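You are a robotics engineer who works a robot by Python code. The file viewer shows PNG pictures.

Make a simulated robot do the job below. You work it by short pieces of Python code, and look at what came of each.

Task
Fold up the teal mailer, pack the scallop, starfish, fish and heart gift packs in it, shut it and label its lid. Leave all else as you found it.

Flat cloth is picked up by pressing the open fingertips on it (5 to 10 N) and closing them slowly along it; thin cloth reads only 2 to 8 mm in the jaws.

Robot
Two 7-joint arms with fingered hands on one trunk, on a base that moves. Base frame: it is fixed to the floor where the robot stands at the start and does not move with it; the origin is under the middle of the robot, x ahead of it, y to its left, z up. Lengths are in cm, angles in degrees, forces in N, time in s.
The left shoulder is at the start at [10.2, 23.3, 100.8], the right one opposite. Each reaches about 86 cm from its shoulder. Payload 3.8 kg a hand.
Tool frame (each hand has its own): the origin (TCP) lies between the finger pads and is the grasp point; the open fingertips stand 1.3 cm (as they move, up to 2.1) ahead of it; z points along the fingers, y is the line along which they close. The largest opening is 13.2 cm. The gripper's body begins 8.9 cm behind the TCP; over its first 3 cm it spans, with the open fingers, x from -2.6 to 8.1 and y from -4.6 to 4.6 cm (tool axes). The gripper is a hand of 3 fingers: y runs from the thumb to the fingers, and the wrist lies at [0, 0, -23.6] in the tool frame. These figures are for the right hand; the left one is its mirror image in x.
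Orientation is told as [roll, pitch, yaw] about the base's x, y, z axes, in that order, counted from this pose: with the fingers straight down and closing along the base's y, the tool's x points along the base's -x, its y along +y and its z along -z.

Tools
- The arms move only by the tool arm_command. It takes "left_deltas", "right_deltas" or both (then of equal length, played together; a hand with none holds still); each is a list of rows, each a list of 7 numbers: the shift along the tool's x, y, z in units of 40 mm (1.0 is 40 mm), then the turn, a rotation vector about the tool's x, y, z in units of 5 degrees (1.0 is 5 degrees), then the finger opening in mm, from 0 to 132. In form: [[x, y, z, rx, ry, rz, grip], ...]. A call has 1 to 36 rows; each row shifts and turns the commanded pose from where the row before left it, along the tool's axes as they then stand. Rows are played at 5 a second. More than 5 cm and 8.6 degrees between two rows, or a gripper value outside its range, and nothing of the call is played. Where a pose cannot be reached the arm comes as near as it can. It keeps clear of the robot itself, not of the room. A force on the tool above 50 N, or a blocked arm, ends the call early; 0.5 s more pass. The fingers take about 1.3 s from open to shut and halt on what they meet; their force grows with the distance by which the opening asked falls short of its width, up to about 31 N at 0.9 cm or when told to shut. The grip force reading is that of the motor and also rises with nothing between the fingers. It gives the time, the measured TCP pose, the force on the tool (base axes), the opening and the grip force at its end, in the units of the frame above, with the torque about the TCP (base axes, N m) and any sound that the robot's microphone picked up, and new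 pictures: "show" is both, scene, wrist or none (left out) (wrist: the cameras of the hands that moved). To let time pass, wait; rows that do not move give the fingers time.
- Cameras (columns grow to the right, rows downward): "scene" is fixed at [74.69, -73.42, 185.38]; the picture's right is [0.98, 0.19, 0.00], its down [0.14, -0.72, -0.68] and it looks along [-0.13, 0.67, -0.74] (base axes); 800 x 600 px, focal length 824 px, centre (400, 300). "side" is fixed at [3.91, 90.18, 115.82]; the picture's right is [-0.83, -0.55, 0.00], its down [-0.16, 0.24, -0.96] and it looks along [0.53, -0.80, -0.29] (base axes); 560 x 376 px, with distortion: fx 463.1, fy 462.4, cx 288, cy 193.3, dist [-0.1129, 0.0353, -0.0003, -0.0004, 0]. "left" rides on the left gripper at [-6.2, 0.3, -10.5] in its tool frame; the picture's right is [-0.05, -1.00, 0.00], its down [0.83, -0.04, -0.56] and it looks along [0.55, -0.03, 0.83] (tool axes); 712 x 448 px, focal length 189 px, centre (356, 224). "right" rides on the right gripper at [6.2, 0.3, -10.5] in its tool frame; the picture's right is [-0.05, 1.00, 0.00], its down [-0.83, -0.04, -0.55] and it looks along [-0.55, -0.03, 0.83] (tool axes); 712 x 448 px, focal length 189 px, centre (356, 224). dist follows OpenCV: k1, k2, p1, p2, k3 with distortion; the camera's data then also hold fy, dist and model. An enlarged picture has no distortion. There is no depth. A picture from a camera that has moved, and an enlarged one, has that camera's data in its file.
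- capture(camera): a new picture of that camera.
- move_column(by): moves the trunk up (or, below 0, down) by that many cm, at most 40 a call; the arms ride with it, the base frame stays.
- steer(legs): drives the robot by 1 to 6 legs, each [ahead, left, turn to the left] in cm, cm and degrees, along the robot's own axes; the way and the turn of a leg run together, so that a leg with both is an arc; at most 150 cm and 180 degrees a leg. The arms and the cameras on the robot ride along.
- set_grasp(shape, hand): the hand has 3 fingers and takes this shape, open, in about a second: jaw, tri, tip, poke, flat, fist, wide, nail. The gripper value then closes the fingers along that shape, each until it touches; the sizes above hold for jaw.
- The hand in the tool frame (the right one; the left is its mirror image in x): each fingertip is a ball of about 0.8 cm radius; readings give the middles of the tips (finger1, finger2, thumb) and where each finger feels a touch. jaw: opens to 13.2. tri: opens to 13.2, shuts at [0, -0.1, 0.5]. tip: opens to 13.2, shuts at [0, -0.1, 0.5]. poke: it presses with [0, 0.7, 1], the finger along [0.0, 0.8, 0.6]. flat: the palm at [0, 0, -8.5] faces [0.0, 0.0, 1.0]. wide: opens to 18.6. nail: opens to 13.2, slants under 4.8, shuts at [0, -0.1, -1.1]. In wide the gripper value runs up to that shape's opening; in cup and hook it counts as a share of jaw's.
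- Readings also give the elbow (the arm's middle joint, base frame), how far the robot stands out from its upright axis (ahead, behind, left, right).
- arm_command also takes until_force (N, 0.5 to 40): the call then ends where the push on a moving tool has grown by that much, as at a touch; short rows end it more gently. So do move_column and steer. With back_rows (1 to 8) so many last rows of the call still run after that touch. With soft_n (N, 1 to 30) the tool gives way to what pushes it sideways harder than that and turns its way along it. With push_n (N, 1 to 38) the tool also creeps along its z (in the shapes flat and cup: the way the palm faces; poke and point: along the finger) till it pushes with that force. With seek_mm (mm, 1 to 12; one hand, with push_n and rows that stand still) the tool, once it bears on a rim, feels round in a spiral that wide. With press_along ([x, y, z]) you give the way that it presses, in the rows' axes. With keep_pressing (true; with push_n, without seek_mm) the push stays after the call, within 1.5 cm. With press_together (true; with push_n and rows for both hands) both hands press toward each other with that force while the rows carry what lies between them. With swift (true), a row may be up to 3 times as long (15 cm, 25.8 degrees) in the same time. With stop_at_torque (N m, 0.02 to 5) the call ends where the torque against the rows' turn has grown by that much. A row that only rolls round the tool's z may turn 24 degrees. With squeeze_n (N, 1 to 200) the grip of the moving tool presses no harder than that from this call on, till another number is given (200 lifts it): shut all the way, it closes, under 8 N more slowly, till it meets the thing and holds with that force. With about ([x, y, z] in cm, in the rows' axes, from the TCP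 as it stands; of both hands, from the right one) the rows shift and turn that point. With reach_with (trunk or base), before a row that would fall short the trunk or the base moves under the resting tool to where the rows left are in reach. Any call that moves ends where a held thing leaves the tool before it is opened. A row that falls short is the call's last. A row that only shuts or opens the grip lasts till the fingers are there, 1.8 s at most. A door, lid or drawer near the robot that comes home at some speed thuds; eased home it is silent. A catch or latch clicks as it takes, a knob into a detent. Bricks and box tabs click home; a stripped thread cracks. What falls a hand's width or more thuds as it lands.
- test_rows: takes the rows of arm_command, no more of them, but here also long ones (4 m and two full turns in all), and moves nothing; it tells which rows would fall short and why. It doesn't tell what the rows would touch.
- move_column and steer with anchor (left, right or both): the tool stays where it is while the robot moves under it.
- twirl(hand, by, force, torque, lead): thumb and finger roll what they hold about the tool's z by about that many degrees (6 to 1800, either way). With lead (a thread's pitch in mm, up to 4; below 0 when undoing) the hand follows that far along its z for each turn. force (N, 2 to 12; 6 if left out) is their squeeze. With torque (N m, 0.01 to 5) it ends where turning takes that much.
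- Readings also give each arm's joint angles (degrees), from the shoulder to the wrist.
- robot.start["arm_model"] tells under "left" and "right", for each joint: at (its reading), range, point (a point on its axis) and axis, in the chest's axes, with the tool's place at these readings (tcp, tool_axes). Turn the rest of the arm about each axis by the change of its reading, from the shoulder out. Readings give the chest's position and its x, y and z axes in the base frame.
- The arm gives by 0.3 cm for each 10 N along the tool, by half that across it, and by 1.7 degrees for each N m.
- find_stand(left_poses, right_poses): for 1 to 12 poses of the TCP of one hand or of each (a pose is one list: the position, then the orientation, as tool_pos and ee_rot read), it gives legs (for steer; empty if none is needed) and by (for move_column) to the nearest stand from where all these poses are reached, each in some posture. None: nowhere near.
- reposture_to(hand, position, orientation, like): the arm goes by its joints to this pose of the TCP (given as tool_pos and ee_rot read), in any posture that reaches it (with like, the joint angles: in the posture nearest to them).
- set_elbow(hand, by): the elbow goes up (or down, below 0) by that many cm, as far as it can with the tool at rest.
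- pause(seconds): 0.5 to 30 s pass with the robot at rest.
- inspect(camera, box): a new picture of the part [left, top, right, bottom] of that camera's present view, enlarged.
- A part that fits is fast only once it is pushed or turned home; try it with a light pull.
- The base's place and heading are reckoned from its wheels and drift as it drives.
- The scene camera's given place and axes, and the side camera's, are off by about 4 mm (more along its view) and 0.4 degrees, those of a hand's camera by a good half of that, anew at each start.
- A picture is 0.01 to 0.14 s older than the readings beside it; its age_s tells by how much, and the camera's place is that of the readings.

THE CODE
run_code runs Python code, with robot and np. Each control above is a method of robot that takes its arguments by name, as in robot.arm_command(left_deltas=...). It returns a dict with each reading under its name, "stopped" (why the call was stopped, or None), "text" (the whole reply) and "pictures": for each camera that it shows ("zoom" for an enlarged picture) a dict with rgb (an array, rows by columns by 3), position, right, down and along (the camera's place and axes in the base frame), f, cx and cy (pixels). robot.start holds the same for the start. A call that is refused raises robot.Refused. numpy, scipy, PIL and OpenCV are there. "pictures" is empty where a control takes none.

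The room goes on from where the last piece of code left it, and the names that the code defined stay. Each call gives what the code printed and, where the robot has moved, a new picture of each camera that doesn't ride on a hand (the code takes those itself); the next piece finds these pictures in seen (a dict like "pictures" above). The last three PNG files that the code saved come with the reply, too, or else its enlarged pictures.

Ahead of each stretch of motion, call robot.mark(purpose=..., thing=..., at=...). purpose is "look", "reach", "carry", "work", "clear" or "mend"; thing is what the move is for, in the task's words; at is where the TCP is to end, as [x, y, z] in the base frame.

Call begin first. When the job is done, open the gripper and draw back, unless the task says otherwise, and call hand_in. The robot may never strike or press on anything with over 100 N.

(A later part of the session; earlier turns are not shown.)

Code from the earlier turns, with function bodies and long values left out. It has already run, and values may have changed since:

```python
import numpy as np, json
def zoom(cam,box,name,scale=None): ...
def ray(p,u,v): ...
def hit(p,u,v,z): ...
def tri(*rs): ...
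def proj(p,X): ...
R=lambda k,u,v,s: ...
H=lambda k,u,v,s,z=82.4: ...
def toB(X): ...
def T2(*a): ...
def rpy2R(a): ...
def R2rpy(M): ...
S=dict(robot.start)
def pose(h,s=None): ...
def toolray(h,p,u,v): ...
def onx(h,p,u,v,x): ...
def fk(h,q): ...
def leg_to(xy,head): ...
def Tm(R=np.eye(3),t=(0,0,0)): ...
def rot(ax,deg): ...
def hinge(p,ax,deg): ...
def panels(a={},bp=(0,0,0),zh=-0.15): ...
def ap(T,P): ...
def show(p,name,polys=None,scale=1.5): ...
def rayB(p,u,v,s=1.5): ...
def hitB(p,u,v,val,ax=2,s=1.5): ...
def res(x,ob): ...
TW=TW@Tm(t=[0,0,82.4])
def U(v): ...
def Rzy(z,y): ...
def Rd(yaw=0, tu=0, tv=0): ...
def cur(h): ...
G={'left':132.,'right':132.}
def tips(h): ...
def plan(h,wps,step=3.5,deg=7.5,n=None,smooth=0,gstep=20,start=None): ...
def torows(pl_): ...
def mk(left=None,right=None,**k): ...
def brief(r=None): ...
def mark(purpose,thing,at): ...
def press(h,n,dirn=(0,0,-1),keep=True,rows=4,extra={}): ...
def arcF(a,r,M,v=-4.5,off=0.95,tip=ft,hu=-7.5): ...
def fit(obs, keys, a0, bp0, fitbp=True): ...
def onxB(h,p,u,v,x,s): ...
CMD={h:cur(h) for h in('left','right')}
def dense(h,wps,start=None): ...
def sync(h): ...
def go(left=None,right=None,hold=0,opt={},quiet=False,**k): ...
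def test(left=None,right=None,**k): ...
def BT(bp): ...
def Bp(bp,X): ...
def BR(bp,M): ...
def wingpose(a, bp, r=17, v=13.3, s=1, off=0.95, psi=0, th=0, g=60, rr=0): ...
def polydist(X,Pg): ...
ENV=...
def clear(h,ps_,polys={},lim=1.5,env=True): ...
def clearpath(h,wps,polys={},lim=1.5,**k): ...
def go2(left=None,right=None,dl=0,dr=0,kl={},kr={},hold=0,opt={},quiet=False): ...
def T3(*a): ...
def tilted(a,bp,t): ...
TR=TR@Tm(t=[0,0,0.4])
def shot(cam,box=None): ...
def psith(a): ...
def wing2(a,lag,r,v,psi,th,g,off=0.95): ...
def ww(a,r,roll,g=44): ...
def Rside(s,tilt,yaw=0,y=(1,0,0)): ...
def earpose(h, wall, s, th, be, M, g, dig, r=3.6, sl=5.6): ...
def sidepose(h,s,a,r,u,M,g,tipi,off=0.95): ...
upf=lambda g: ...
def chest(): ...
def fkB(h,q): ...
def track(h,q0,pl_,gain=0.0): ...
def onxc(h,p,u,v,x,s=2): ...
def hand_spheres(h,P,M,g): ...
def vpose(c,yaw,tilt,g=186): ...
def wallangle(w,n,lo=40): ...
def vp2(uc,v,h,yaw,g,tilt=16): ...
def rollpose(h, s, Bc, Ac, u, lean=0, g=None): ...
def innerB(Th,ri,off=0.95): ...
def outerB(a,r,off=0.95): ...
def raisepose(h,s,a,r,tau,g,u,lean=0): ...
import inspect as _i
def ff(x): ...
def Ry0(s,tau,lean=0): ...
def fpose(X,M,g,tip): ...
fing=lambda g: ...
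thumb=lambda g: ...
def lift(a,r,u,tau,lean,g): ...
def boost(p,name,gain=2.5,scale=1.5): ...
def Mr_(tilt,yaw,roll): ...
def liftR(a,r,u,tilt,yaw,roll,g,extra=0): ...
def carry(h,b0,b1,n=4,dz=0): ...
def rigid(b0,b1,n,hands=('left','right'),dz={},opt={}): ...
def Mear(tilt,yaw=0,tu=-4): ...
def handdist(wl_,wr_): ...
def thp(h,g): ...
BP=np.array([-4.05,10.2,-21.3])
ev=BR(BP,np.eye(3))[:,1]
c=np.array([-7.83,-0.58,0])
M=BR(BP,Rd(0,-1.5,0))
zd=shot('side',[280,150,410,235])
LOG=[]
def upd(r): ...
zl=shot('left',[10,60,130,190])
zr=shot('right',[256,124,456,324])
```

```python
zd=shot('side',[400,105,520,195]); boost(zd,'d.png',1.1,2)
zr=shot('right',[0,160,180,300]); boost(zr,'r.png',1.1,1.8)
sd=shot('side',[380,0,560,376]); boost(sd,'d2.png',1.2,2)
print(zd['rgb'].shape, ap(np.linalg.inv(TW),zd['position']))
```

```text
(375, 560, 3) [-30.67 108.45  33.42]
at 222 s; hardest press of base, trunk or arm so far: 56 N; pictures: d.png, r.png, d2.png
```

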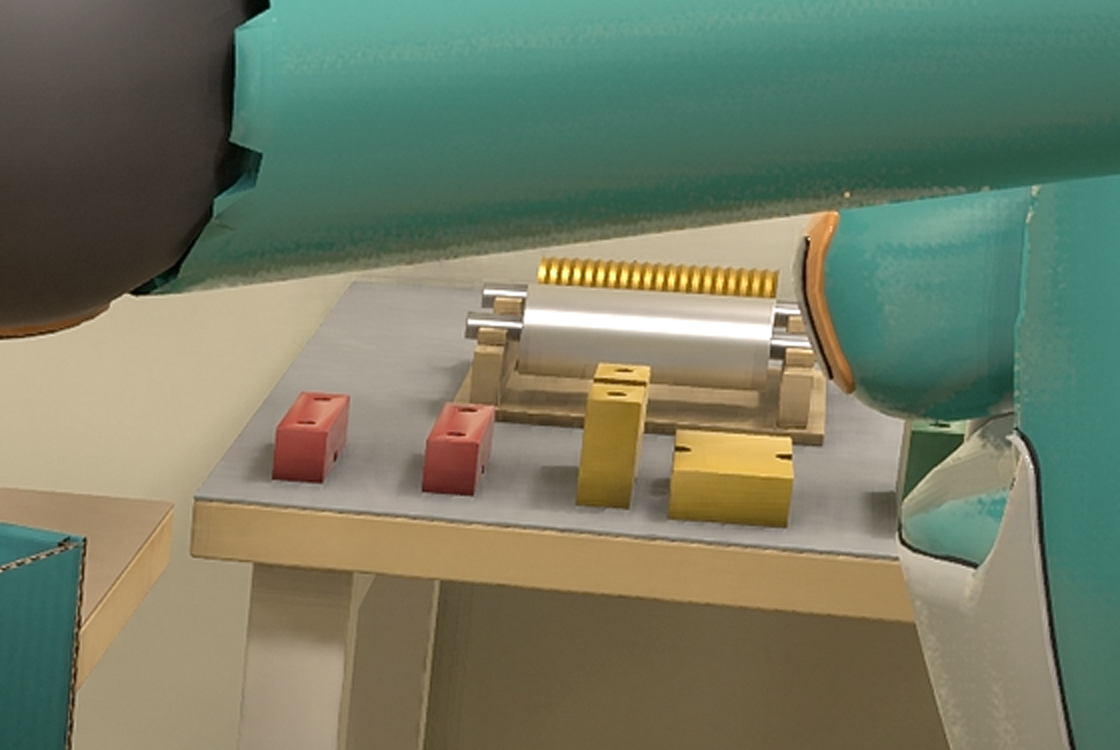

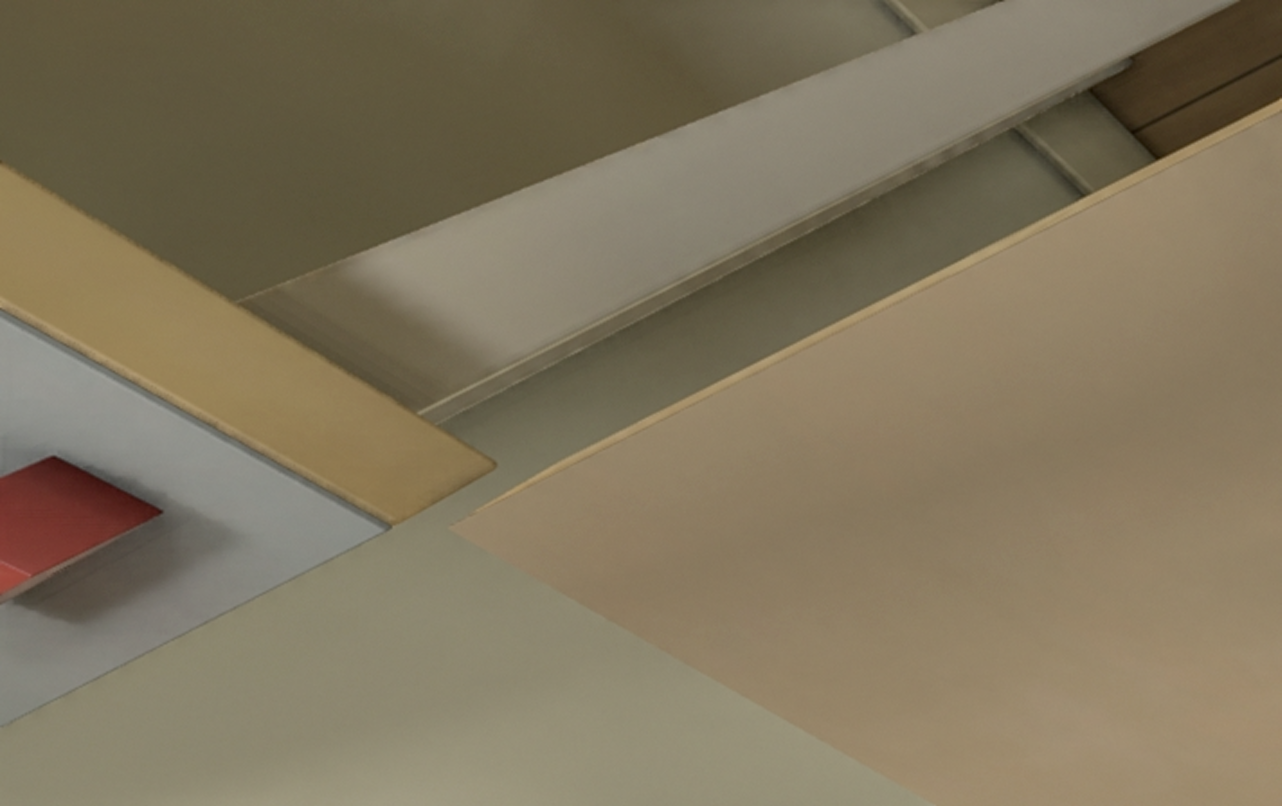

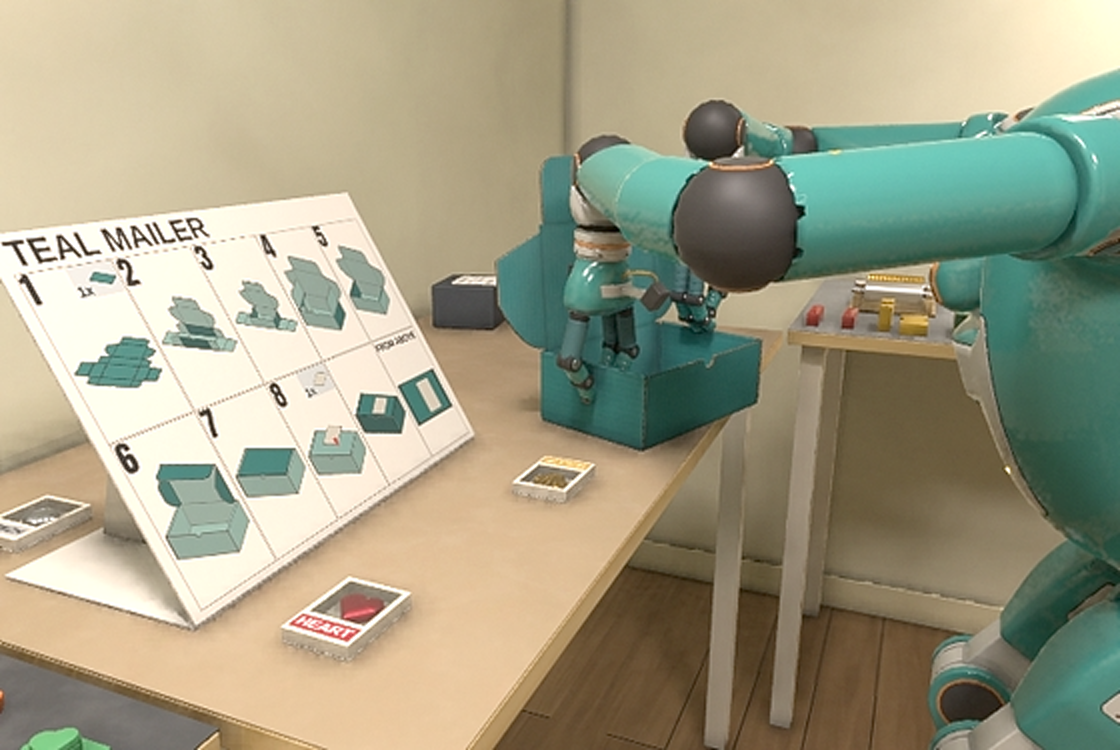

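```python
print(T3((zd,195,498,2),(zr,388,530,1.8)), T3((zd,175,506,2),(zr,450,526,1.8)), T3((zd,272,480,2),(zr,163,513,1.8)))
hn=0.0
for nm,uv in dict(corner=(195,498),edge=(890,553),red1=(272,480),red1b=(323,483),red2=(422,492),y1=(576,505),y1b=(630,509),y2=(668,519),y2b=(787,527),roll=(823,445),rollL=(452,420)).items(): print(nm,hitB(zd,*uv,hn,s=2))
for nm,uv in dict(y2top=(671,470),y2topb=(792,476),y2far=(676,430),y2farb=(793,437)).items(): print(nm,hitB(zd,*uv,hn+2.0,s=2))
print('y1 top',hitB(zd,584,400,hitB(zd,576,505,hn,s=2)[1],ax=1,s=2))
for uv in[(930,280),(955,345),(965,385),(1000,450),(1050,520),(1020,580),(930,680)]: print(uv,hitB(sd,*uv,2,ax=1,s=2))
for uv in[(705,748),(722,420)]: print('leg',hitB(sd,*uv,-36,ax=1,s=2))
print(ap(np.linalg.inv(TR),S['chest position']),[ap(np.linalg.inv(TR),S[k]) for k in S if 'shoulder' in k])
```

```text
(array([-13.38, -43.09,  -0.69]), [0.28, 0.28]) (array([-12.81, -41.52,  -0.72]), [0.27, 0.27]) (array([-15.94, -47.47,  -0.67]), [0.24, 0.24])
corner [-13.91 -40.6    0.  ]
edge [-39.   -41.24   0.  ]
red1 [-16.35 -45.09   0.  ]
red1b [-18.31 -45.31   0.  ]
red2 [-22.11 -45.15   0.  ]
y1 [-27.87 -45.09   0.  ]
y1b [-29.85 -45.17   0.  ]
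y2 [-31.26 -43.93   0.  ]
y2b [-35.49 -44.26   0.  ]
roll [-36.98 -60.85   0.  ]
rollL [-22.21 -60.22   0.  ]
y2top [-31.15 -43.57   2.  ]
y2topb [-35.43 -44.22   2.  ]
y2far [-31.18 -51.53   2.  ]
y2farb [-35.52 -51.89   2.  ]
y1 top [-27.73 -45.09   4.18]
(930, 280) [-33.62   2.    16.65]
(955, 345) [-37.06   2.     9.48]
(965, 385) [-38.66   2.     4.95]
(1000, 450) [-43.2    2.    -2.27]
(1050, 520) [-49.34   2.    -9.9 ]
(1020, 580) [-47.43   2.   -17.97]
(930, 680) [-39.56   2.   -33.76]
leg [ -5.34 -36.   -83.31]
leg [ -4.63 -36.   -15.77]
[-49.82   1.91  29.04] []
at 222 s; hardest press of base, trunk or arm so far: 56 N; pictures: none, as the robot has not moved
```

```python
def boxdist(X,lo,hi): return np.linalg.norm(np.maximum(0,np.maximum(np.array(lo)-X,X-np.array(hi))),axis=1)
NB=dict(red1=([-18.3,-54,-.3],[-16.3,-46.4,1.8]),red2=([-24.1,-54,-.3],[-22.1,-46.4,1.8]),y1=([-29.9,-54,-.3],[-27.9,-46.4,4.0]),g=([-60,-54,-.3],[-39.4,-46.4,4.5]),roll=([-37.5,-80,-.3],[-21,-61.5,8]),top=([-100,-90,-3],[-13.5,-42,-.3]))
def clearNB(w,h='right'):
    X,r,nm=hand_spheres(h,*w); out={}
    for k,(lo,hi) in NB.items():
        d=boxdist(X,lo,hi)-r; i=d.argmin()
        if d[i]<2.5: out[k]=(round(float(d[i]),1),nm[i])
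    return out
def Mb(a): return rot([0,1,0],a)@Rd(0)
b0=(np.array([-37,-47,12.]),Mb(-18),100); b1=(np.array([-34.0,-49.1,1.65]),Mb(-18),100); b2=(np.array([-35,-49.5,6.]),Mb(15),72); b3=(np.array([-35.6,-50.2,2.9]),Mb(60),72)
for w in(b1,b2,b3,(b3[0],b3[1],95)): print(clearNB(w))
up=(cur('right')[0]+[0,0,7],CMD['right'][1],20); mid=(np.array([-22,-30,16.]),Mb(-8),70)
test(right=[up,mid,b0,b1,b2,b3])
pl_=plan('right',[up,mid,b0,b1,b2,b3],step=6,deg=12)
tr=track('right',S['right_joint angles'],pl_)
for (q,e),p in zip(tr,pl_[0][1:]): print(p,q.round(0),e)
```

```text
{'top': (0.3, 'f1tip')}
{}
{'y1': (0.5, 'f2p'), 'g': (2.0, 'f1tip'), 'top': (1.1, 'f2tip')}
{'y1': (0.6, 'f2p'), 'g': (2.5, 'f1tip'), 'top': (1.1, 'f2tip')}
20 rows: ['right hand would fall short: row 8, 9, 10, 11, 12, 13, 14, 15 (row 8: joint 2, 4 at its end (1 is at the shoulder); short by 5.3 cm and 2.0 degrees; another posture of the arm reaches the last pose; with reach_with the robot looks for a place from which the rows are in reach)']
[-7.42  0.45 13.84] [ 108.   40.  -61.  101.   92. -102.   16.] [-13.43 -28.06  31.22]
[-8.95 -2.75 15.99] [ 108.   46.  -58.  108.   95. -104.   15.] [-14.29 -31.15  32.28]
[-11.43  -7.92  15.99] [ 104.   56.  -55.  119.   98. -104.   13.] [-16.45 -36.41  32.24]
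[-13.9  -13.09  15.99] [ 100.   66.  -51.  129.  100. -103.    8.] [-19.83 -41.62  32.52]
[-16.38 -18.27  16.  ] [  95.   78.  -46.  136.  103. -100.    0.] [-24.94 -46.65  33.41]
[-18.86 -23.44  16.  ] [ 87.  94. -40. 142. 106. -93. -12.] [-32.62 -50.85  35.79]
[-21.33 -28.61  16.  ] [ 78. 117. -37. 145. 111. -79. -32.] [-43.44 -51.63  41.6 ]
[-24.73 -33.1   15.27] [ 75. 140. -48. 149. 116. -62. -53.] [-53.6  -47.24  47.37]
[-28.47 -37.33  14.28] [ 81. 155. -65. 151. 115. -55. -71.] [-60.9  -43.15  47.9 ]
[-32.2  -41.56  13.28] [ 86. 166. -81. 150. 114. -53. -88.] [-66.25 -39.51  46.44]
[-35.94 -45.8   12.28] [  90.  174.  -94.  144.  114.  -53. -105.] [-69.9  -36.68  44.13]
[-35.88 -47.79   8.13] [  91.  169. -104.  141.  106.  -46. -106.] [-68.8  -39.03  43.33]
[-34.31 -48.88   2.72] [  92.  159. -115.  138.   94.  -36.  -98.] [-65.34 -43.43  42.59]
[-34.28 -49.21   2.86] [  89.  152. -108.  136.   95.  -45.  -92.] [-61.94 -45.54  43.64]
[-34.63 -49.35   4.37] [ 85. 146. -99. 134. 101. -58. -88.] [-58.5  -47.23  44.32]
[-34.97 -49.49   5.88] [ 83. 139. -91. 129. 105. -72. -86.] [-54.86 -48.88  44.17]
[-35.14 -49.66   5.27] [ 79. 130. -89. 123. 107. -81. -82.] [-50.07 -50.82  42.75]
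[-35.29 -49.84   4.48] [ 77. 121. -88. 117. 108. -90. -80.] [-45.48 -52.17  40.43]
[-35.45 -50.02   3.69] [ 75. 112. -88. 110. 109. -99. -79.] [-41.32 -52.84  37.52]
[-35.6 -50.2   2.9] [  73.  103.  -90.  101.  110. -107.  -79.] [-37.64 -52.87  34.23]
at 225 s; hardest press of base, trunk or arm so far: 56 N; pictures: scene, side
```

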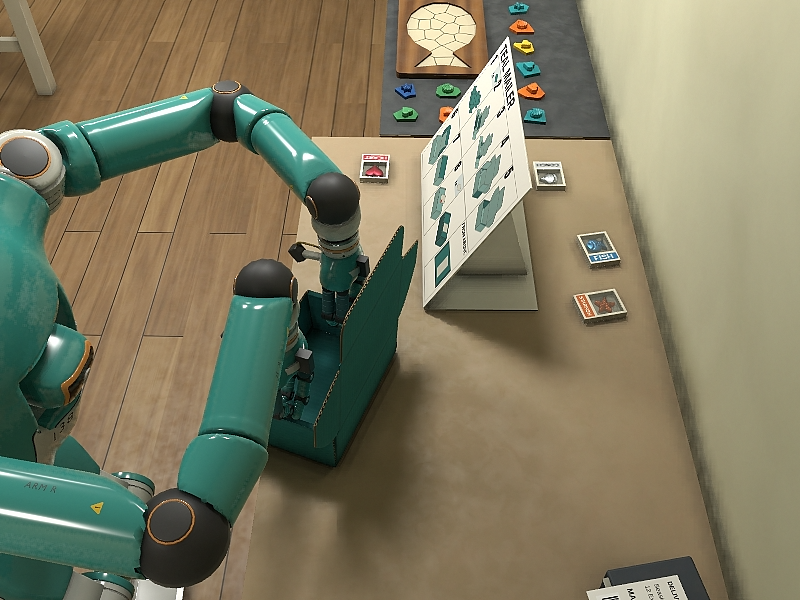

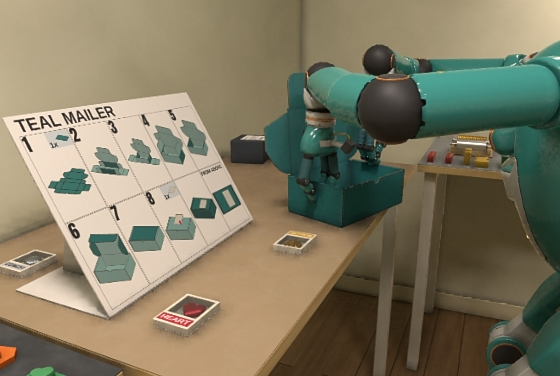

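```python
z1=shot('scene',[500,140,680,340]); show(z1,'a.png',None,1.5)
z2=shot('scene',[400,20,620,330]); show(z2,'b.png',None,1.5)
z3=shot('side',[150,215,330,335]); show(z3,'c.png',None,2)
```

```text
at 230 s; hardest press of base, trunk or arm so far: 56 N; pictures: a.png, b.png, c.png
```

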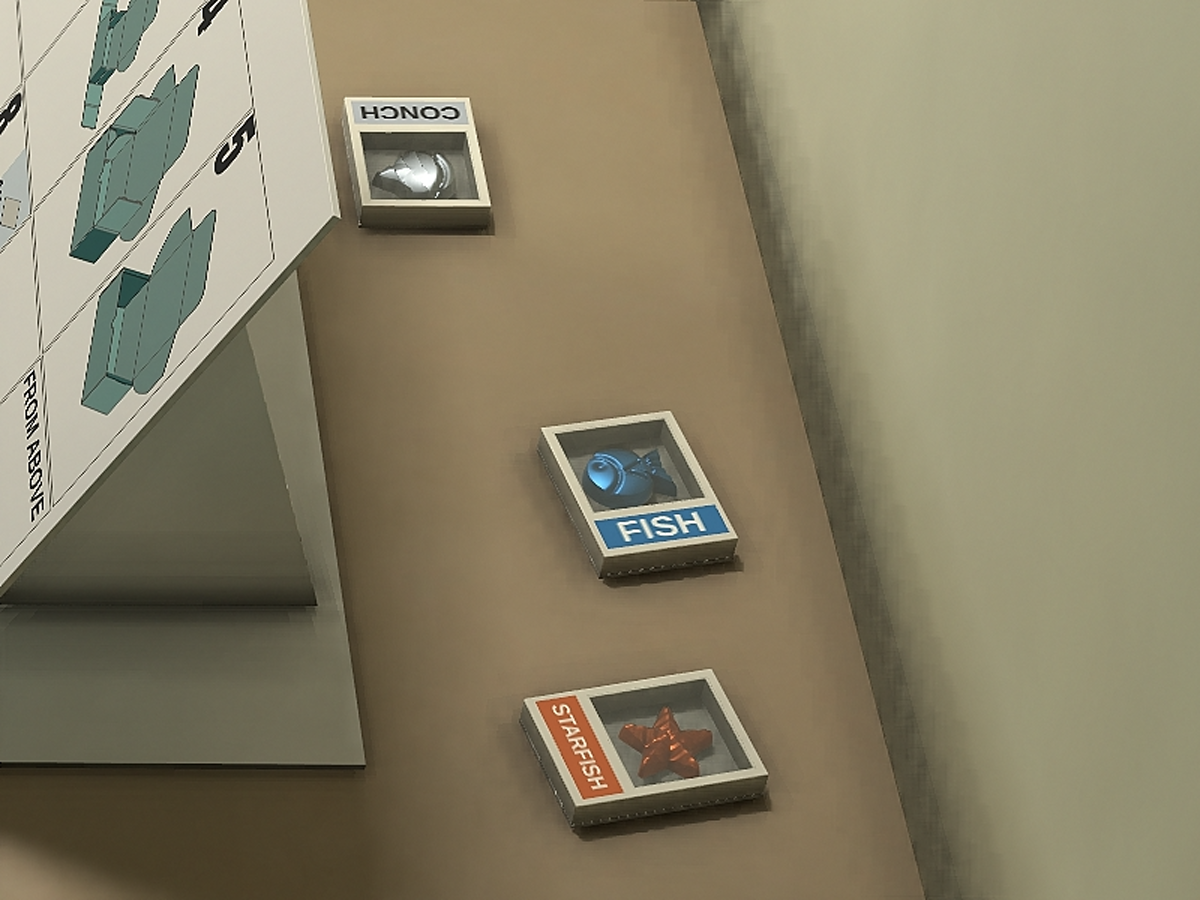

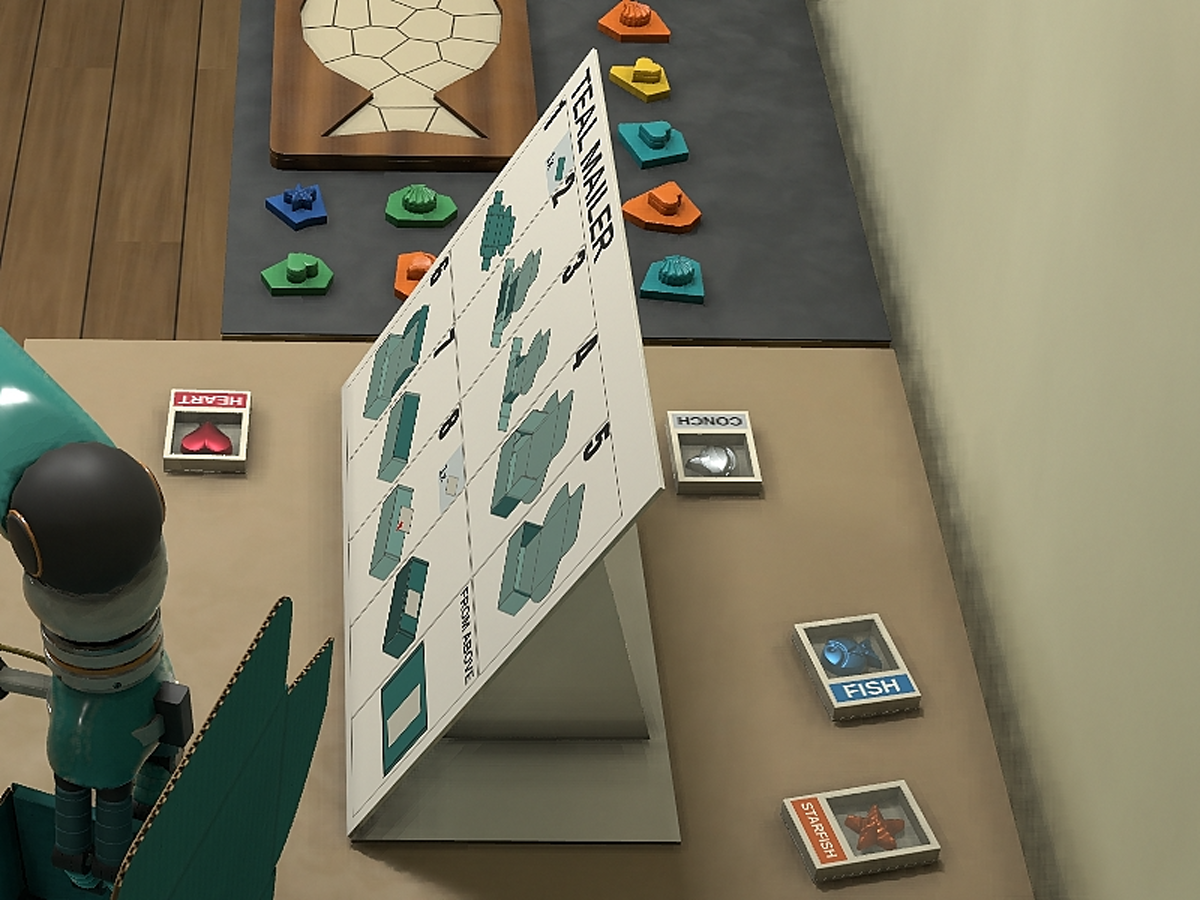

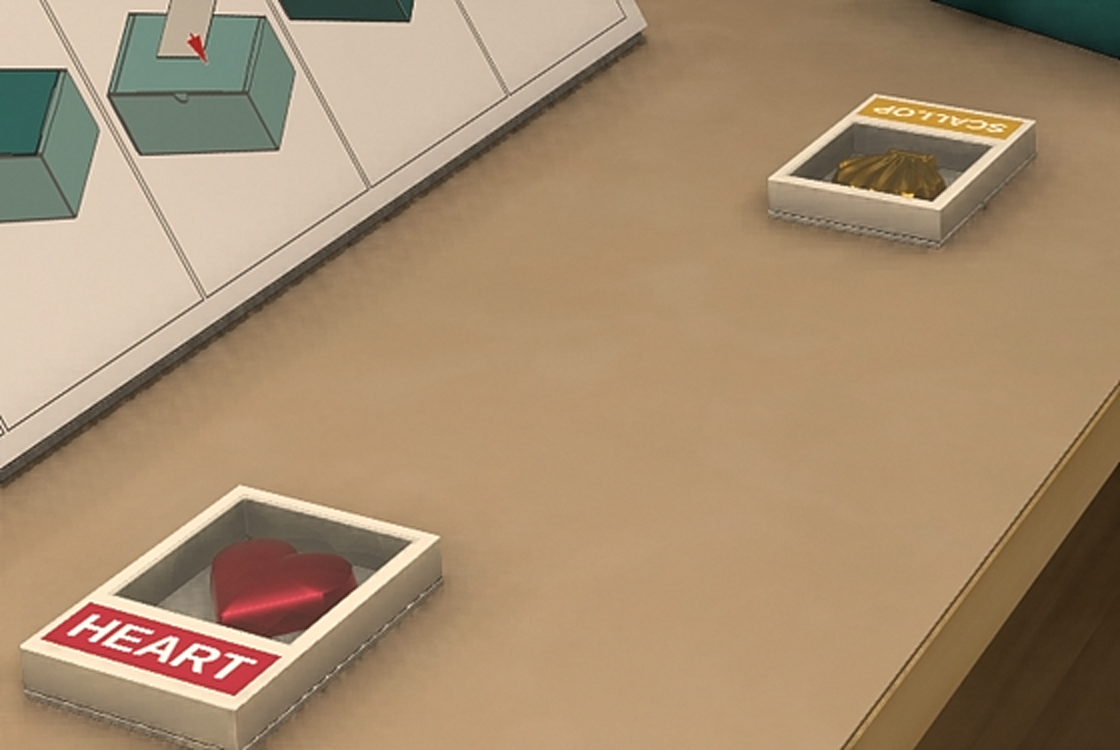

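```python
def pk(p,pts,s,h=1.1):
    X=np.array([hitB(p,*q,h,s=s) for q in pts]); c=X.mean(0); e1=(X[1]-X[0]+X[2]-X[3])/2; e2=(X[0]-X[3]+X[1]-X[2])/2
    print(c,np.linalg.norm(e1).round(2),np.degrees(np.arctan2(e1[1],e1[0])).round(1),np.linalg.norm(e2).round(2),np.degrees(np.arctan2(e2[1],e2[0])).round(1)); return X
PS=pk(z1,[(523,699),(711,669),(768,775),(576,806)],1.5); PF=pk(z1,[(540,428),(670,411),(738,537),(604,557)],1.5)
PH=pk(z2,[(171,389),(251,391),(247,459),(164,457)],1.5); pk(z3,[(238,710),(20,646),(241,486),(440,537)],2)
pk(z3,[(941,209),(767,179),(875,94),(1035,120)],2)
for uv in[(316,604),(364,766),(696,0),(925,900)]: print(hitB(z1,*uv,-0.1,s=1.5))
print(hitB(z1,247,325,35.8,ax=1,s=1.5),hitB(z1,338,215,26.7,ax=1,s=1.5))
cp,C=chest(); print(cp,C, fkB('right',np.array(S['right_joint angles']))[2])
```

```text
[41.22 27.38  1.1 ] 7.48 11.8 5.49 102.3
[43.19 41.04  1.1 ] 5.51 11.1 7.45 101.1
[ 2.84 64.25  1.1 ] 5.56 -2.2 7.4 88.3
[ 2.25 64.03  1.1 ] 5.46 -2.3 7.39 87.5
[-1.84 35.53  1.1 ] 5.41 -1.2 7.46 87.8
[29.98 35.45 -0.1 ]
[30.89 26.98 -0.1 ]
[51.52 74.35 -0.1 ]
[50.44 20.47 -0.1 ]
[25.93 35.8  13.96] [26.75 26.7  26.6 ]
[-49.82   1.91  29.04] [[ 0.92 -0.    0.38]
 [ 0.    1.    0.  ]
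 [-0.38 -0.    0.92]] [[-47.92 -15.48  28.29]
 [-45.15 -21.62  29.75]
 [-35.91 -24.46  29.26]
 [-13.48 -28.28  28.51]
 [ -9.77 -19.11  29.75]
 [ -8.16   0.88  32.54]
 [ -8.01   0.82  27.04]]
at 230 s; hardest press of base, trunk or arm so far: 56 N; pictures: none, as the robot has not moved
```

```python
ENV['rib']=np.array([[12,35.5,0],[30,35.5,0],[23.5,35.5,21]]); ENV['wall']=np.array([[50.2,-40,-1],[51.8,80,-1],[51.8,80,80],[50.2,-40,80]])
ENV['card']=np.array([[11.4,26.6,0],[11.8,68.8,0],[27,68.8,26.6],[26.8,26.6,26.6]])
def shoulder(b,s):
    t=np.radians(b[2]); f=np.array([np.cos(t),np.sin(t)]); l=np.array([-f[1],f[0]])
    return np.r_[np.array(b[:2])+6.9*f+s*23.6*l,29.7]
def elbow(Sh,W,s,sw):
    d=np.linalg.norm(W-Sh); a=(W-Sh)/d; x=(32.4**2-29.9**2+d*d)/(2*d); r=np.sqrt(max(32.4**2-x*x,0))
    o=U(np.cross([0,0,1],a))*s; dn=np.cross(a,o)*-s; dn=dn if dn[2]<0 else -dn
    return Sh+a*x+r*(o*np.cos(np.radians(sw))+dn*np.sin(np.radians(sw))),d
def armclear(Sh,E,W,polys,lim=6):
    t=np.linspace(0,1,14)[:,None]; X=np.r_[Sh+(E-Sh)*t,E+(W-E)*t]; r=np.r_[np.full(13,5.5),6.0,6.0,np.full(13,5.0)]; out={}
    for n,Pg in polys.items():
        if n.startswith('slot'): continue
        d=polydist(X,Pg)-r
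        if d.min()<lim: out[n]=(round(float(d.min()),1),int(d.argmin()))
    return out
def chk(b,w,polys,s=-1,sws=(0,20,40)):
    Sh=shoulder(b,s); W=w[0]-23.6*w[1][:,2]
    for sw in sws:
        E,d=elbow(Sh,W,s,sw); print('  sw',sw,'reach %.1f'%d,'E',E.round(0),armclear(Sh,E,W,{**ENV,**polys}))
    print('  hand',clear('right' if s<0 else 'left',w,polys,3))
def Mlean(yaw,lean): M=Rd(yaw); return rot(M[:,1],lean)@M
AF=dict(F=89,B=88,L=0.5,Ol=90,Or=90,Sl=90,Sr=90,Il=90,Ir=90,eFl=90,eFr=90,eBl=90,eBr=90)
S2=(-28,10,38); BPK=np.array([-0.5,28.5,30.]); PK=panels(AF,BPK)
for nm,w in dict(star_v=(np.array([41.2,27.4,1.2]),Mlean(11.8,-8),72),fish20=(np.array([43.2,41,1.4]),Mlean(90+3,-18),72),fish35=(np.array([43.2,41,1.2]),Mlean(90+3,-35),72),fish35b=(np.array([43.2,41,1.2]),Mlean(-90+3,35),72),
  place=(Bp(BPK,[1.5,-3.6,1.4]),BR(BPK,Mlean(0,-8)),60),place_up=(Bp(BPK,[0,-3.6,12]),BR(BPK,Mlean(0,-8)),60)).items():
    print(nm,'wrist',(w[0]-23.6*w[1][:,2]).round(1)); chk(S2,w,PK)
```

```text
star_v wrist [38.  26.7 24.6]
  sw 0 reach 55.8 E [24.  0. 27.] {'card': (5.0, 25)}
  sw 20 reach 55.8 E [23.  1. 22.] {'card': (5.1, 25)}
  sw 40 reach 55.8 E [21.  3. 18.] {'card': (4.9, 24)}
  hand {'table': (0.0, 'f1tip')}
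fish20 wrist [43.6 33.7 23.8]
  sw 0 reach 64.4 E [19. 15. 27.] {'card': (-0.4, 19), 'wall': (2.6, 27), 'L': (5.4, 13), 'T': (5.1, 13), 'Dr': (2.4, 13)}
  sw 20 reach 64.4 E [19. 15. 27.] {'card': (-0.4, 19), 'wall': (2.6, 27), 'L': (5.4, 13), 'T': (5.1, 13), 'Dr': (2.4, 13)}
  sw 40 reach 64.4 E [19. 15. 27.] {'card': (-0.4, 19), 'wall': (2.6, 27), 'L': (5.4, 13), 'T': (5.1, 13), 'Dr': (2.4, 13)}
  hand {'table': (0.1, 'f1tip'), 'wall': (1.1, 'thp')}
fish35 wrist [43.9 27.5 20.5]
  sw 0 reach 61.6 E [21.  8. 25.] {'wall': (2.2, 27)}
  sw 20 reach 61.6 E [21.  8. 23.] {'wall': (2.2, 27), 'Dr': (5.3, 13)}
  sw 40 reach 61.6 E [20.  9. 22.] {'wall': (2.2, 27), 'Dr': (4.1, 13)}
  hand {'table': (-0.4, 'f1tip'), 'wall': (1.0, 'thp')}
fish35b wrist [43.9 27.5 20.5]
  sw 0 reach 61.6 E [21.  8. 25.] {'wall': (2.2, 27)}
  sw 20 reach 61.6 E [21.  8. 23.] {'wall': (2.2, 27), 'Dr': (5.3, 13)}
  sw 40 reach 61.6 E [20.  9. 22.] {'wall': (2.2, 27), 'Dr': (4.1, 13)}
  hand {'table': (-0.4, 'f2tip'), 'wall': (1.0, 'f2p')}
place wrist [-0.2 24.5 24.8]
  sw 0 reach 30.3 E [23.  5. 27.] {'L': (2.4, 23), 'T': (2.0, 23), 'Dr': (2.5, 22)}
  sw 20 reach 30.3 E [21.  4. 18.] {'L': (2.5, 23), 'T': (2.6, 23), 'Dr': (0.7, 20)}
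  sw 40 reach 30.3 E [16.  4. 10.] {'table': (3.9, 13), 'L': (3.6, 23), 'T': (4.0, 24), 'Or': (5.4, 20), 'Ir': (5.6, 20), 'Dr': (2.4, 19)}
  hand {'table': (0.2, 'f1tip'), 'scallop': (0.7, 'f2d'), 'base': (-0.2, 'f1tip'), 'F': (1.8, 'cam'), 'eFr': (1.1, 'thp'), 'eBr': (0.6, 'thp'), 'Or': (0.9, 'thp'), 'Ir': (0.6, 'thp')}
place_up wrist [-1.5 23.7 35.4]
  sw 0 reach 29.4 E [22.  6. 33.] {'T': (4.7, 22)}
  sw 20 reach 29.4 E [21.  8. 24.] {'L': (5.5, 20), 'T': (2.9, 22), 'Dr': (4.1, 17)}
  sw 40 reach 29.4 E [17. 11. 16.] {'L': (2.7, 20), 'T': (2.6, 21), 'Dr': (-0.7, 17)}
  hand {}
at 230 s; hardest press of base, trunk or arm so far: 56 N; pictures: none, as the robot has not moved
```

```python
BP=np.array([-4.05,10.15,-21.3]); PB=panels(AF,BP)
sync('left'); sync('right')
Pl,Ml=CMD['left']; Pr,Mr=CMD['right']
SC=np.array([-1.7,35.5,0]); MSc=Rd(88.5)
l0=(cur('left')[0],Ml,30); l1=(Pl+[0,0,7],Ml,40); l2=(SC+[0,-3,11],Rd(110),70); l3=(SC+[0,0,5],MSc,76); l4=(SC+[0,0,1.25],MSc,76)
MI=BR(BP,Rd(180,-2,-1))
p1=(SC+[0,-1,9],Rd(95),0); p2=(Bp(BP,[0.8,10,13]),BR(BP,Rd(160,-2,0)),0); p3=(Bp(BP,[1.2,3.3,10]),MI,0); p4=(Bp(BP,[1.5,3.3,1.6]),MI,0)
ENV0=dict(ENV); ENV.pop('scallop')
clearpath('left',[l1,l2,l3,l4],PB,start=l0[:2]); 
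G_=G['left']; G['left']=55; clearpath('left',[(w[0],w[1],55) for w in(p1,p2,p3,p4)],PB,start=l4[:2]); G['left']=G_
test(left=[l0,l1,l2,l3,l4,p1,p2,p3,p4])
r1=(Pr+[0,0,5],Mr,30); r2=(np.array([-8,-20,17.]),Rd(-15,-15,-5),60); r3=(np.array([-6,-30,16.]),Rd(-22,-15,0),74)
clearpath('right',[r1,r2,r3],PB); test(right=[r1,r2,r3])
tr=track('right',S['right_joint angles'],plan('right',[r1,r2,r3],step=6,deg=15)); print(np.array([e for q,e in tr]).round(0).T,tr[-1][0].round(0))
```

```text
left {'eFl': (-0.4, 'f1tip', '0/20'), 'eBl': (-0.3, 'f2tip', '0/20'), 'Ol': (-0.2, 'thtip', '0/20'), 'Il': (-0.4, 'f1tip', '0/20'), 'table': (0.3, 'f1tip', '20/20')}
left {'table': (0.2, 'f1tip', '0/27'), 'Il': (1.1, 'thp', '26/27'), 'eBl': (1.1, 'thp', '27/27'), 'Ol': (1.4, 'thp', '26/27'), 'base': (0.0, 'f1tip', '27/27')}
20 rows: ['every row is in reach']
right {'eFr': (0.7, 'thtip', '0/24'), 'eBr': (0.3, 'thtip', '0/24'), 'Or': (-0.9, 'thd', '0/24'), 'Ir': (-0.9, 'thtip', '0/24'), 'Dr': (1.5, 'f2d', '12/24')}
7 rows: ['every row is in reach']
[[-13. -14. -17. -20. -26. -30. -33.]
 [-28. -31. -37. -42. -47. -50. -51.]
 [ 30.  31.  32.  32.  33.  34.  35.]] [ 84.  95. -46. 121.  93. -86. -17.]
at 233 s; hardest press of base, trunk or arm so far: 56 N; pictures: scene, side
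```

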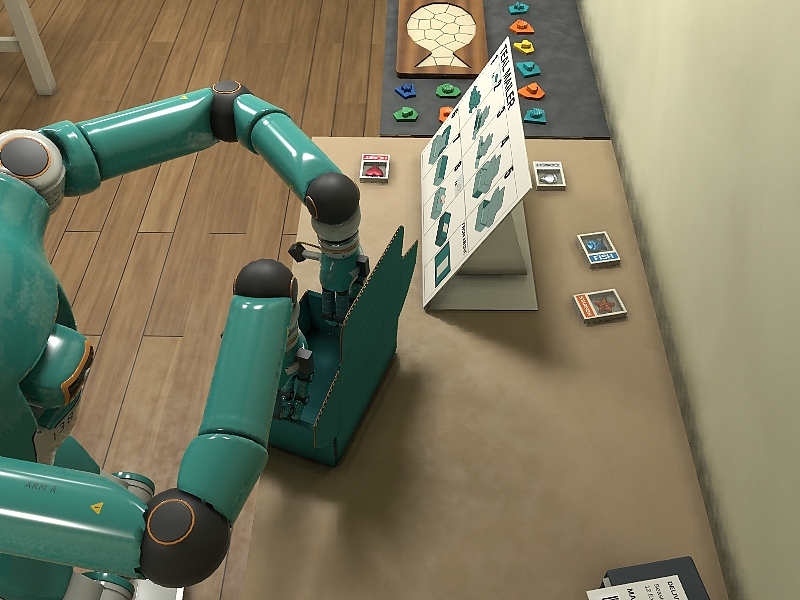

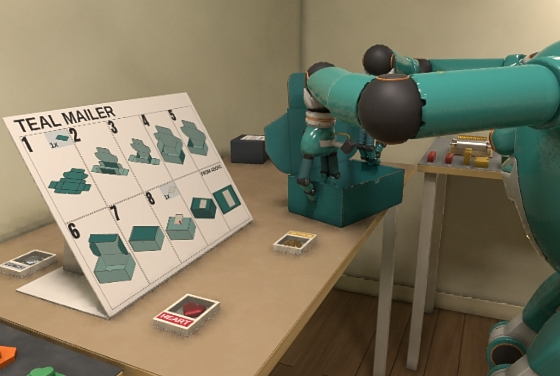

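```python
r1=(Pr+[0,0,4.5],Mr,0); r1b=(np.array([-12,-10,16.]),Rd(-20,-8,-3),30); r2=(np.array([-10,-20,17.]),Rd(-20,-12,-3),60)
mark('clear','teal mailer',r1[0])
go(right=[r1],step=2,quiet=True)
zl=shot('left',[10,60,190,260]); boost(zl,'l0.png',1.6,1.5)
go(left=[l0],gstep=15,quiet=True)
mark('reach','scallop gift pack',l4[0])
r=go2(left=[l1,l2,l3],right=[r1b,r2,r3],kl=dict(step=3,smooth=1),kr=dict(step=3,smooth=1))
zl=shot('left'); show(zl,'l.png',{'s':np.array([[-4.4,31.8,1.1],[1.0,31.7,1.1],[1.1,39.2,1.1],[-4.35,39.3,1.1]])},1.8)
zs=shot('scene',[180,220,460,520]); show(zs,'s.png',PB,1.5)
```

```text
left 12 rows; off by [-0.09  0.15 -0.19] 0.4 deg
right 12 rows; off by [-0.31 -0.43 -0.28] 0.6 deg
stopped: None
   left joints allow a turn about the tool's z of: [210.0, -130.0]
   right joints allow a turn about the tool's z of: [180.0, -150.0]
   hardest press of base, trunk or arm so far: 56 N
   stops so far: 1
left [-1.79 35.65  4.81] z [-0.    0.01 -1.  ] y [-1.    0.02  0.  ] F [ 0.1  -0.02  0.3 ] T [-0.02 -0.07 -0.05] open 7.5 gf 0.1 q [ 79  78 -54  99 -91  90  38] elb [-26.7   51.84  28.87]
right [ -6.31 -30.43  15.72] z [ 0.25 -0.01 -0.97] y [0.36 0.93 0.09] F [ 0.24 -0.35 -0.2 ] T [ 0.03 -0.03  0.01] open 7.34 gf 0.0 q [ 84  96 -47 122  93 -85 -17] elb [-33.05 -51.15  35.59]
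at 242 s; hardest press of base, trunk or arm so far: 56 N; pictures: scene, side, l0.png, l.png, s.png
```

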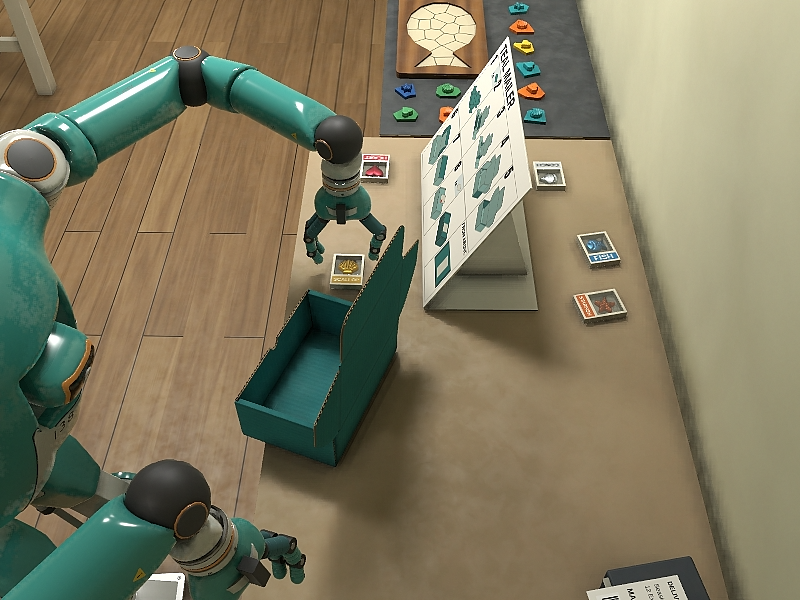

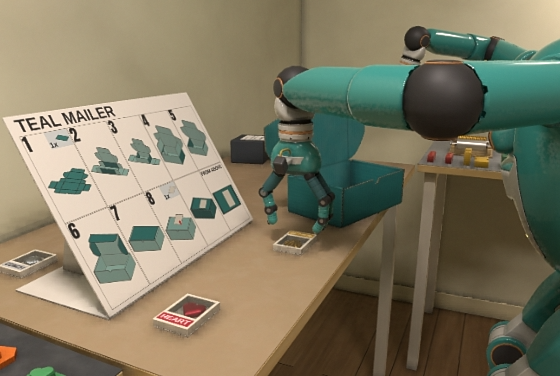

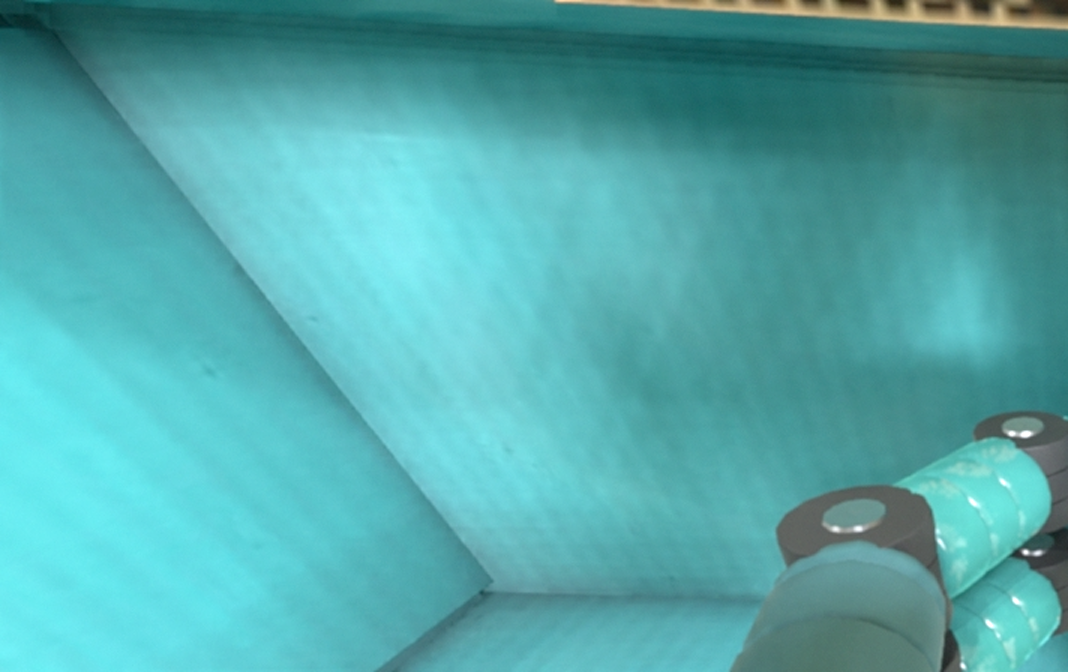

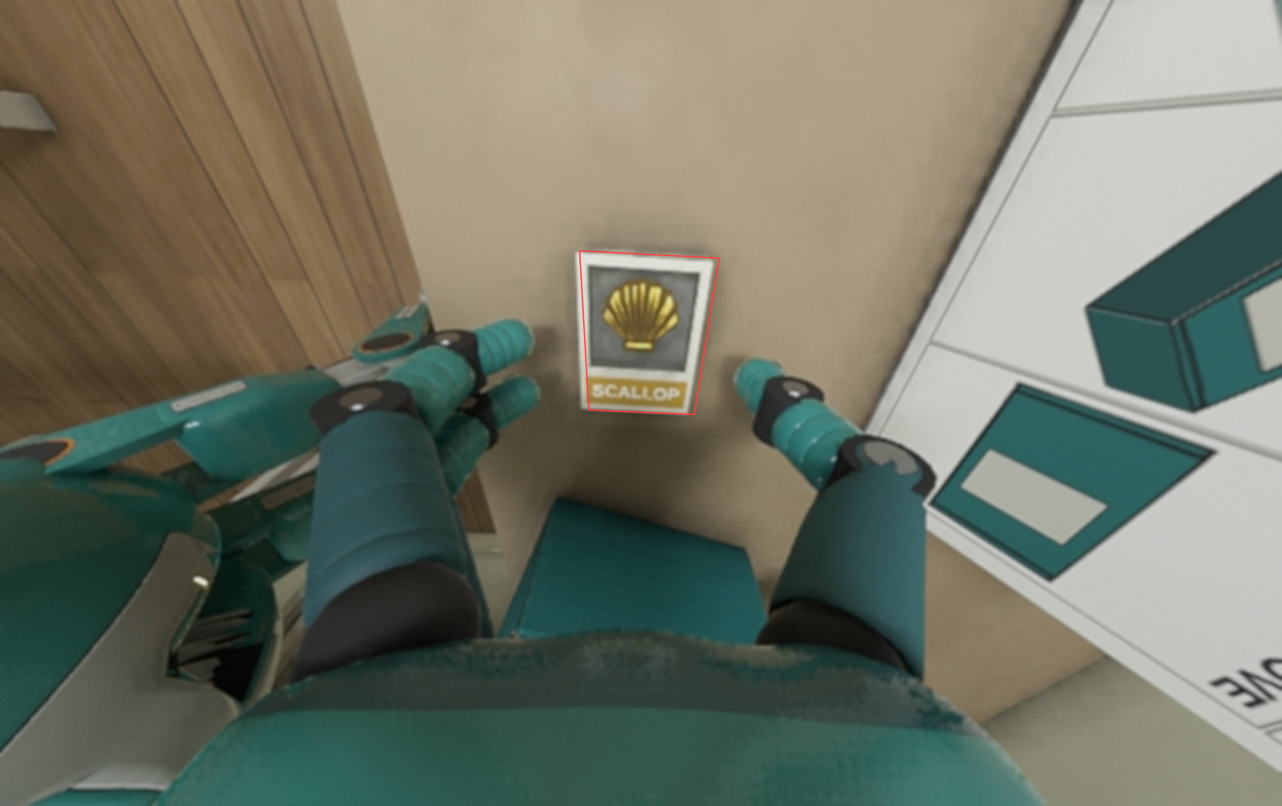

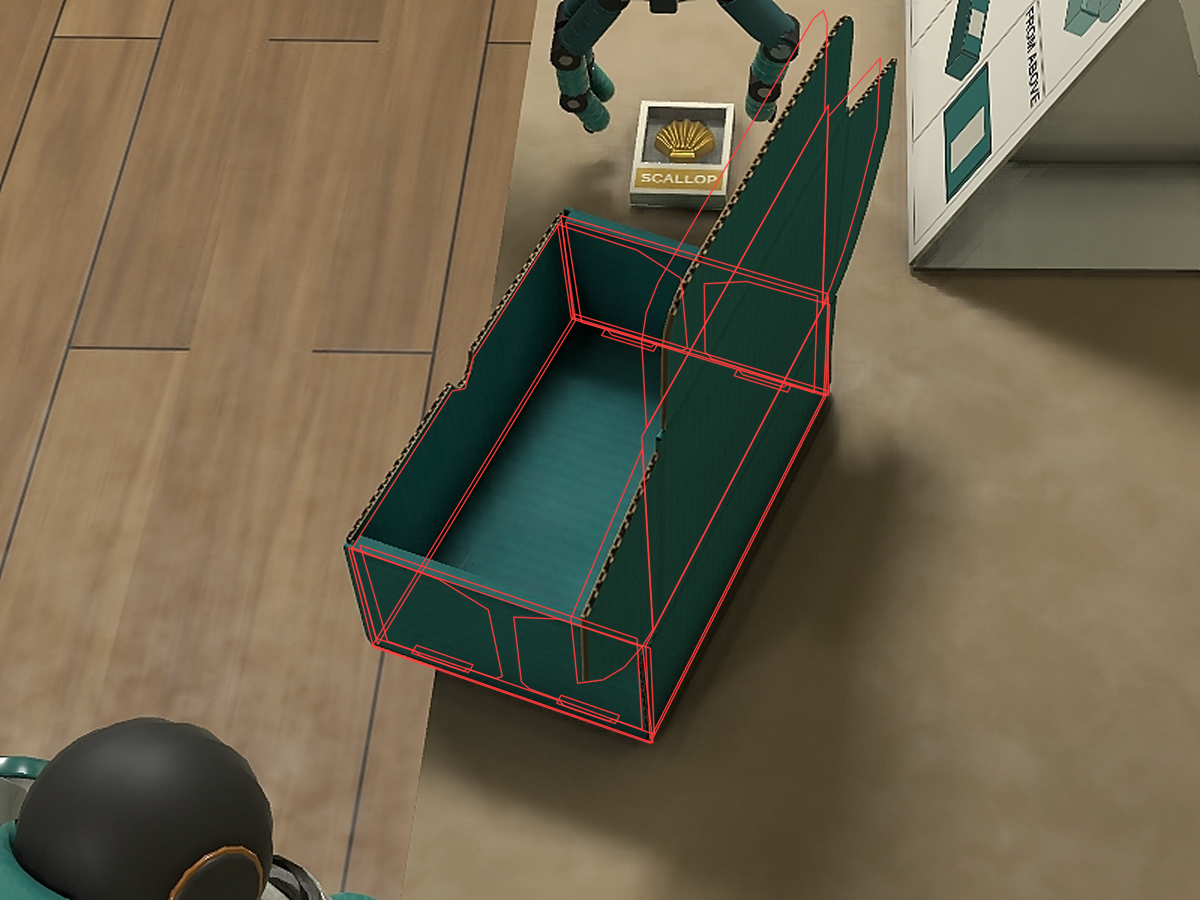

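```python
SC=np.array([-1.8,35.4,0]); l4=(SC+[0,0,1.42],MSc,72)
go(left=[l4],step=1.5,quiet=True)
r=go(left=[(l4[0],MSc,40)],gstep=12,hold=2,opt=dict(squeeze_n=10))
p1=(SC+[0,-1,9],Rd(95),40); p2=(Bp(BP,[0.8,10,13]),BR(BP,Rd(160,-2,0)),40); p3=(Bp(BP,[1.3,3.6,10]),MI,40); p4=(Bp(BP,[1.5,3.7,2.0]),MI,40)
ok=4.9<S['left_opening']<5.9
if ok:
    mark('carry','scallop gift pack',p4[0])
    r=go(left=[(SC+[0,0,4],MSc,40),p1,p2,p3],step=3,smooth=1)
zl=shot('left'); show(zl,'l.png',PB,1.8)
```

```text
left 5 rows; off by [-0.17  0.04 -0.28] 0.4 deg
stopped: None
   left_mean force: [-0.2, -0.07, 4.59]
   left_touch: [[-1.0, 2.89, 0.65], [1.22, 3.03, 0.81], [0.07, -2.8, 0.57]]
   right_mean force: [0.18, 0.02, 0.31]
   left joints allow a turn about the tool's z of: [210.0, -130.0]
   hardest press of base, trunk or arm so far: 56 N
   stops so far: 1
left [-1.97 35.44  1.14] z [-0.01  0.   -1.  ] y [-1.    0.02  0.01] F [-0.68 -0.89  4.1 ] T [-0.08  0.11 -0.03] open 5.08 gf 10.2 q [ 76  77 -55  99 -94  86  38] elb [-26.3   51.75  27.26]
right [ -6.35 -30.45  15.71] z [ 0.25 -0.01 -0.97] y [0.36 0.93 0.09] F [-0.44  0.9   0.  ] T [-0.01  0.02 -0.01] open 7.34 gf 0.0 q [ 84  96 -47 122  93 -85 -17] elb [-33.05 -51.15  35.59]
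left 12 rows; off by [-0.03 -0.1  -0.33] 0.6 deg
stopped: None
   left_touch: [[-1.11, 2.72, 0.51], [1.22, 2.81, 0.57], [0.02, -2.68, 0.49]]
   left joints allow a turn about the tool's z of: [310.0, -30.0]
   hardest press of base, trunk or arm so far: 56 N
   stops so far: 1
left [-1.56 12.93  9.67] z [ 0.03  0.01 -1.  ] y [-0.36 -0.93 -0.02] F [ 0.07 -0.73 -0.1 ] T [-0.   -0.02 -0.02] open 5.03 gf 9.6 q [ 98  51 -59 100 -94 100 137] elb [-15.72  39.11  27.96]
right [ -6.3  -30.42  15.72] z [ 0.25 -0.01 -0.97] y [0.36 0.93 0.09] F [-0.14  0.33 -0.6 ] T [ 0.02 -0.01 -0.03] open 7.34 gf 0.0 q [ 84  96 -46 122  94 -86 -17] elb [-32.93 -51.19  35.3 ]
at 247 s; hardest press of base, trunk or arm so far: 56 N; pictures: scene, side, l.png
```

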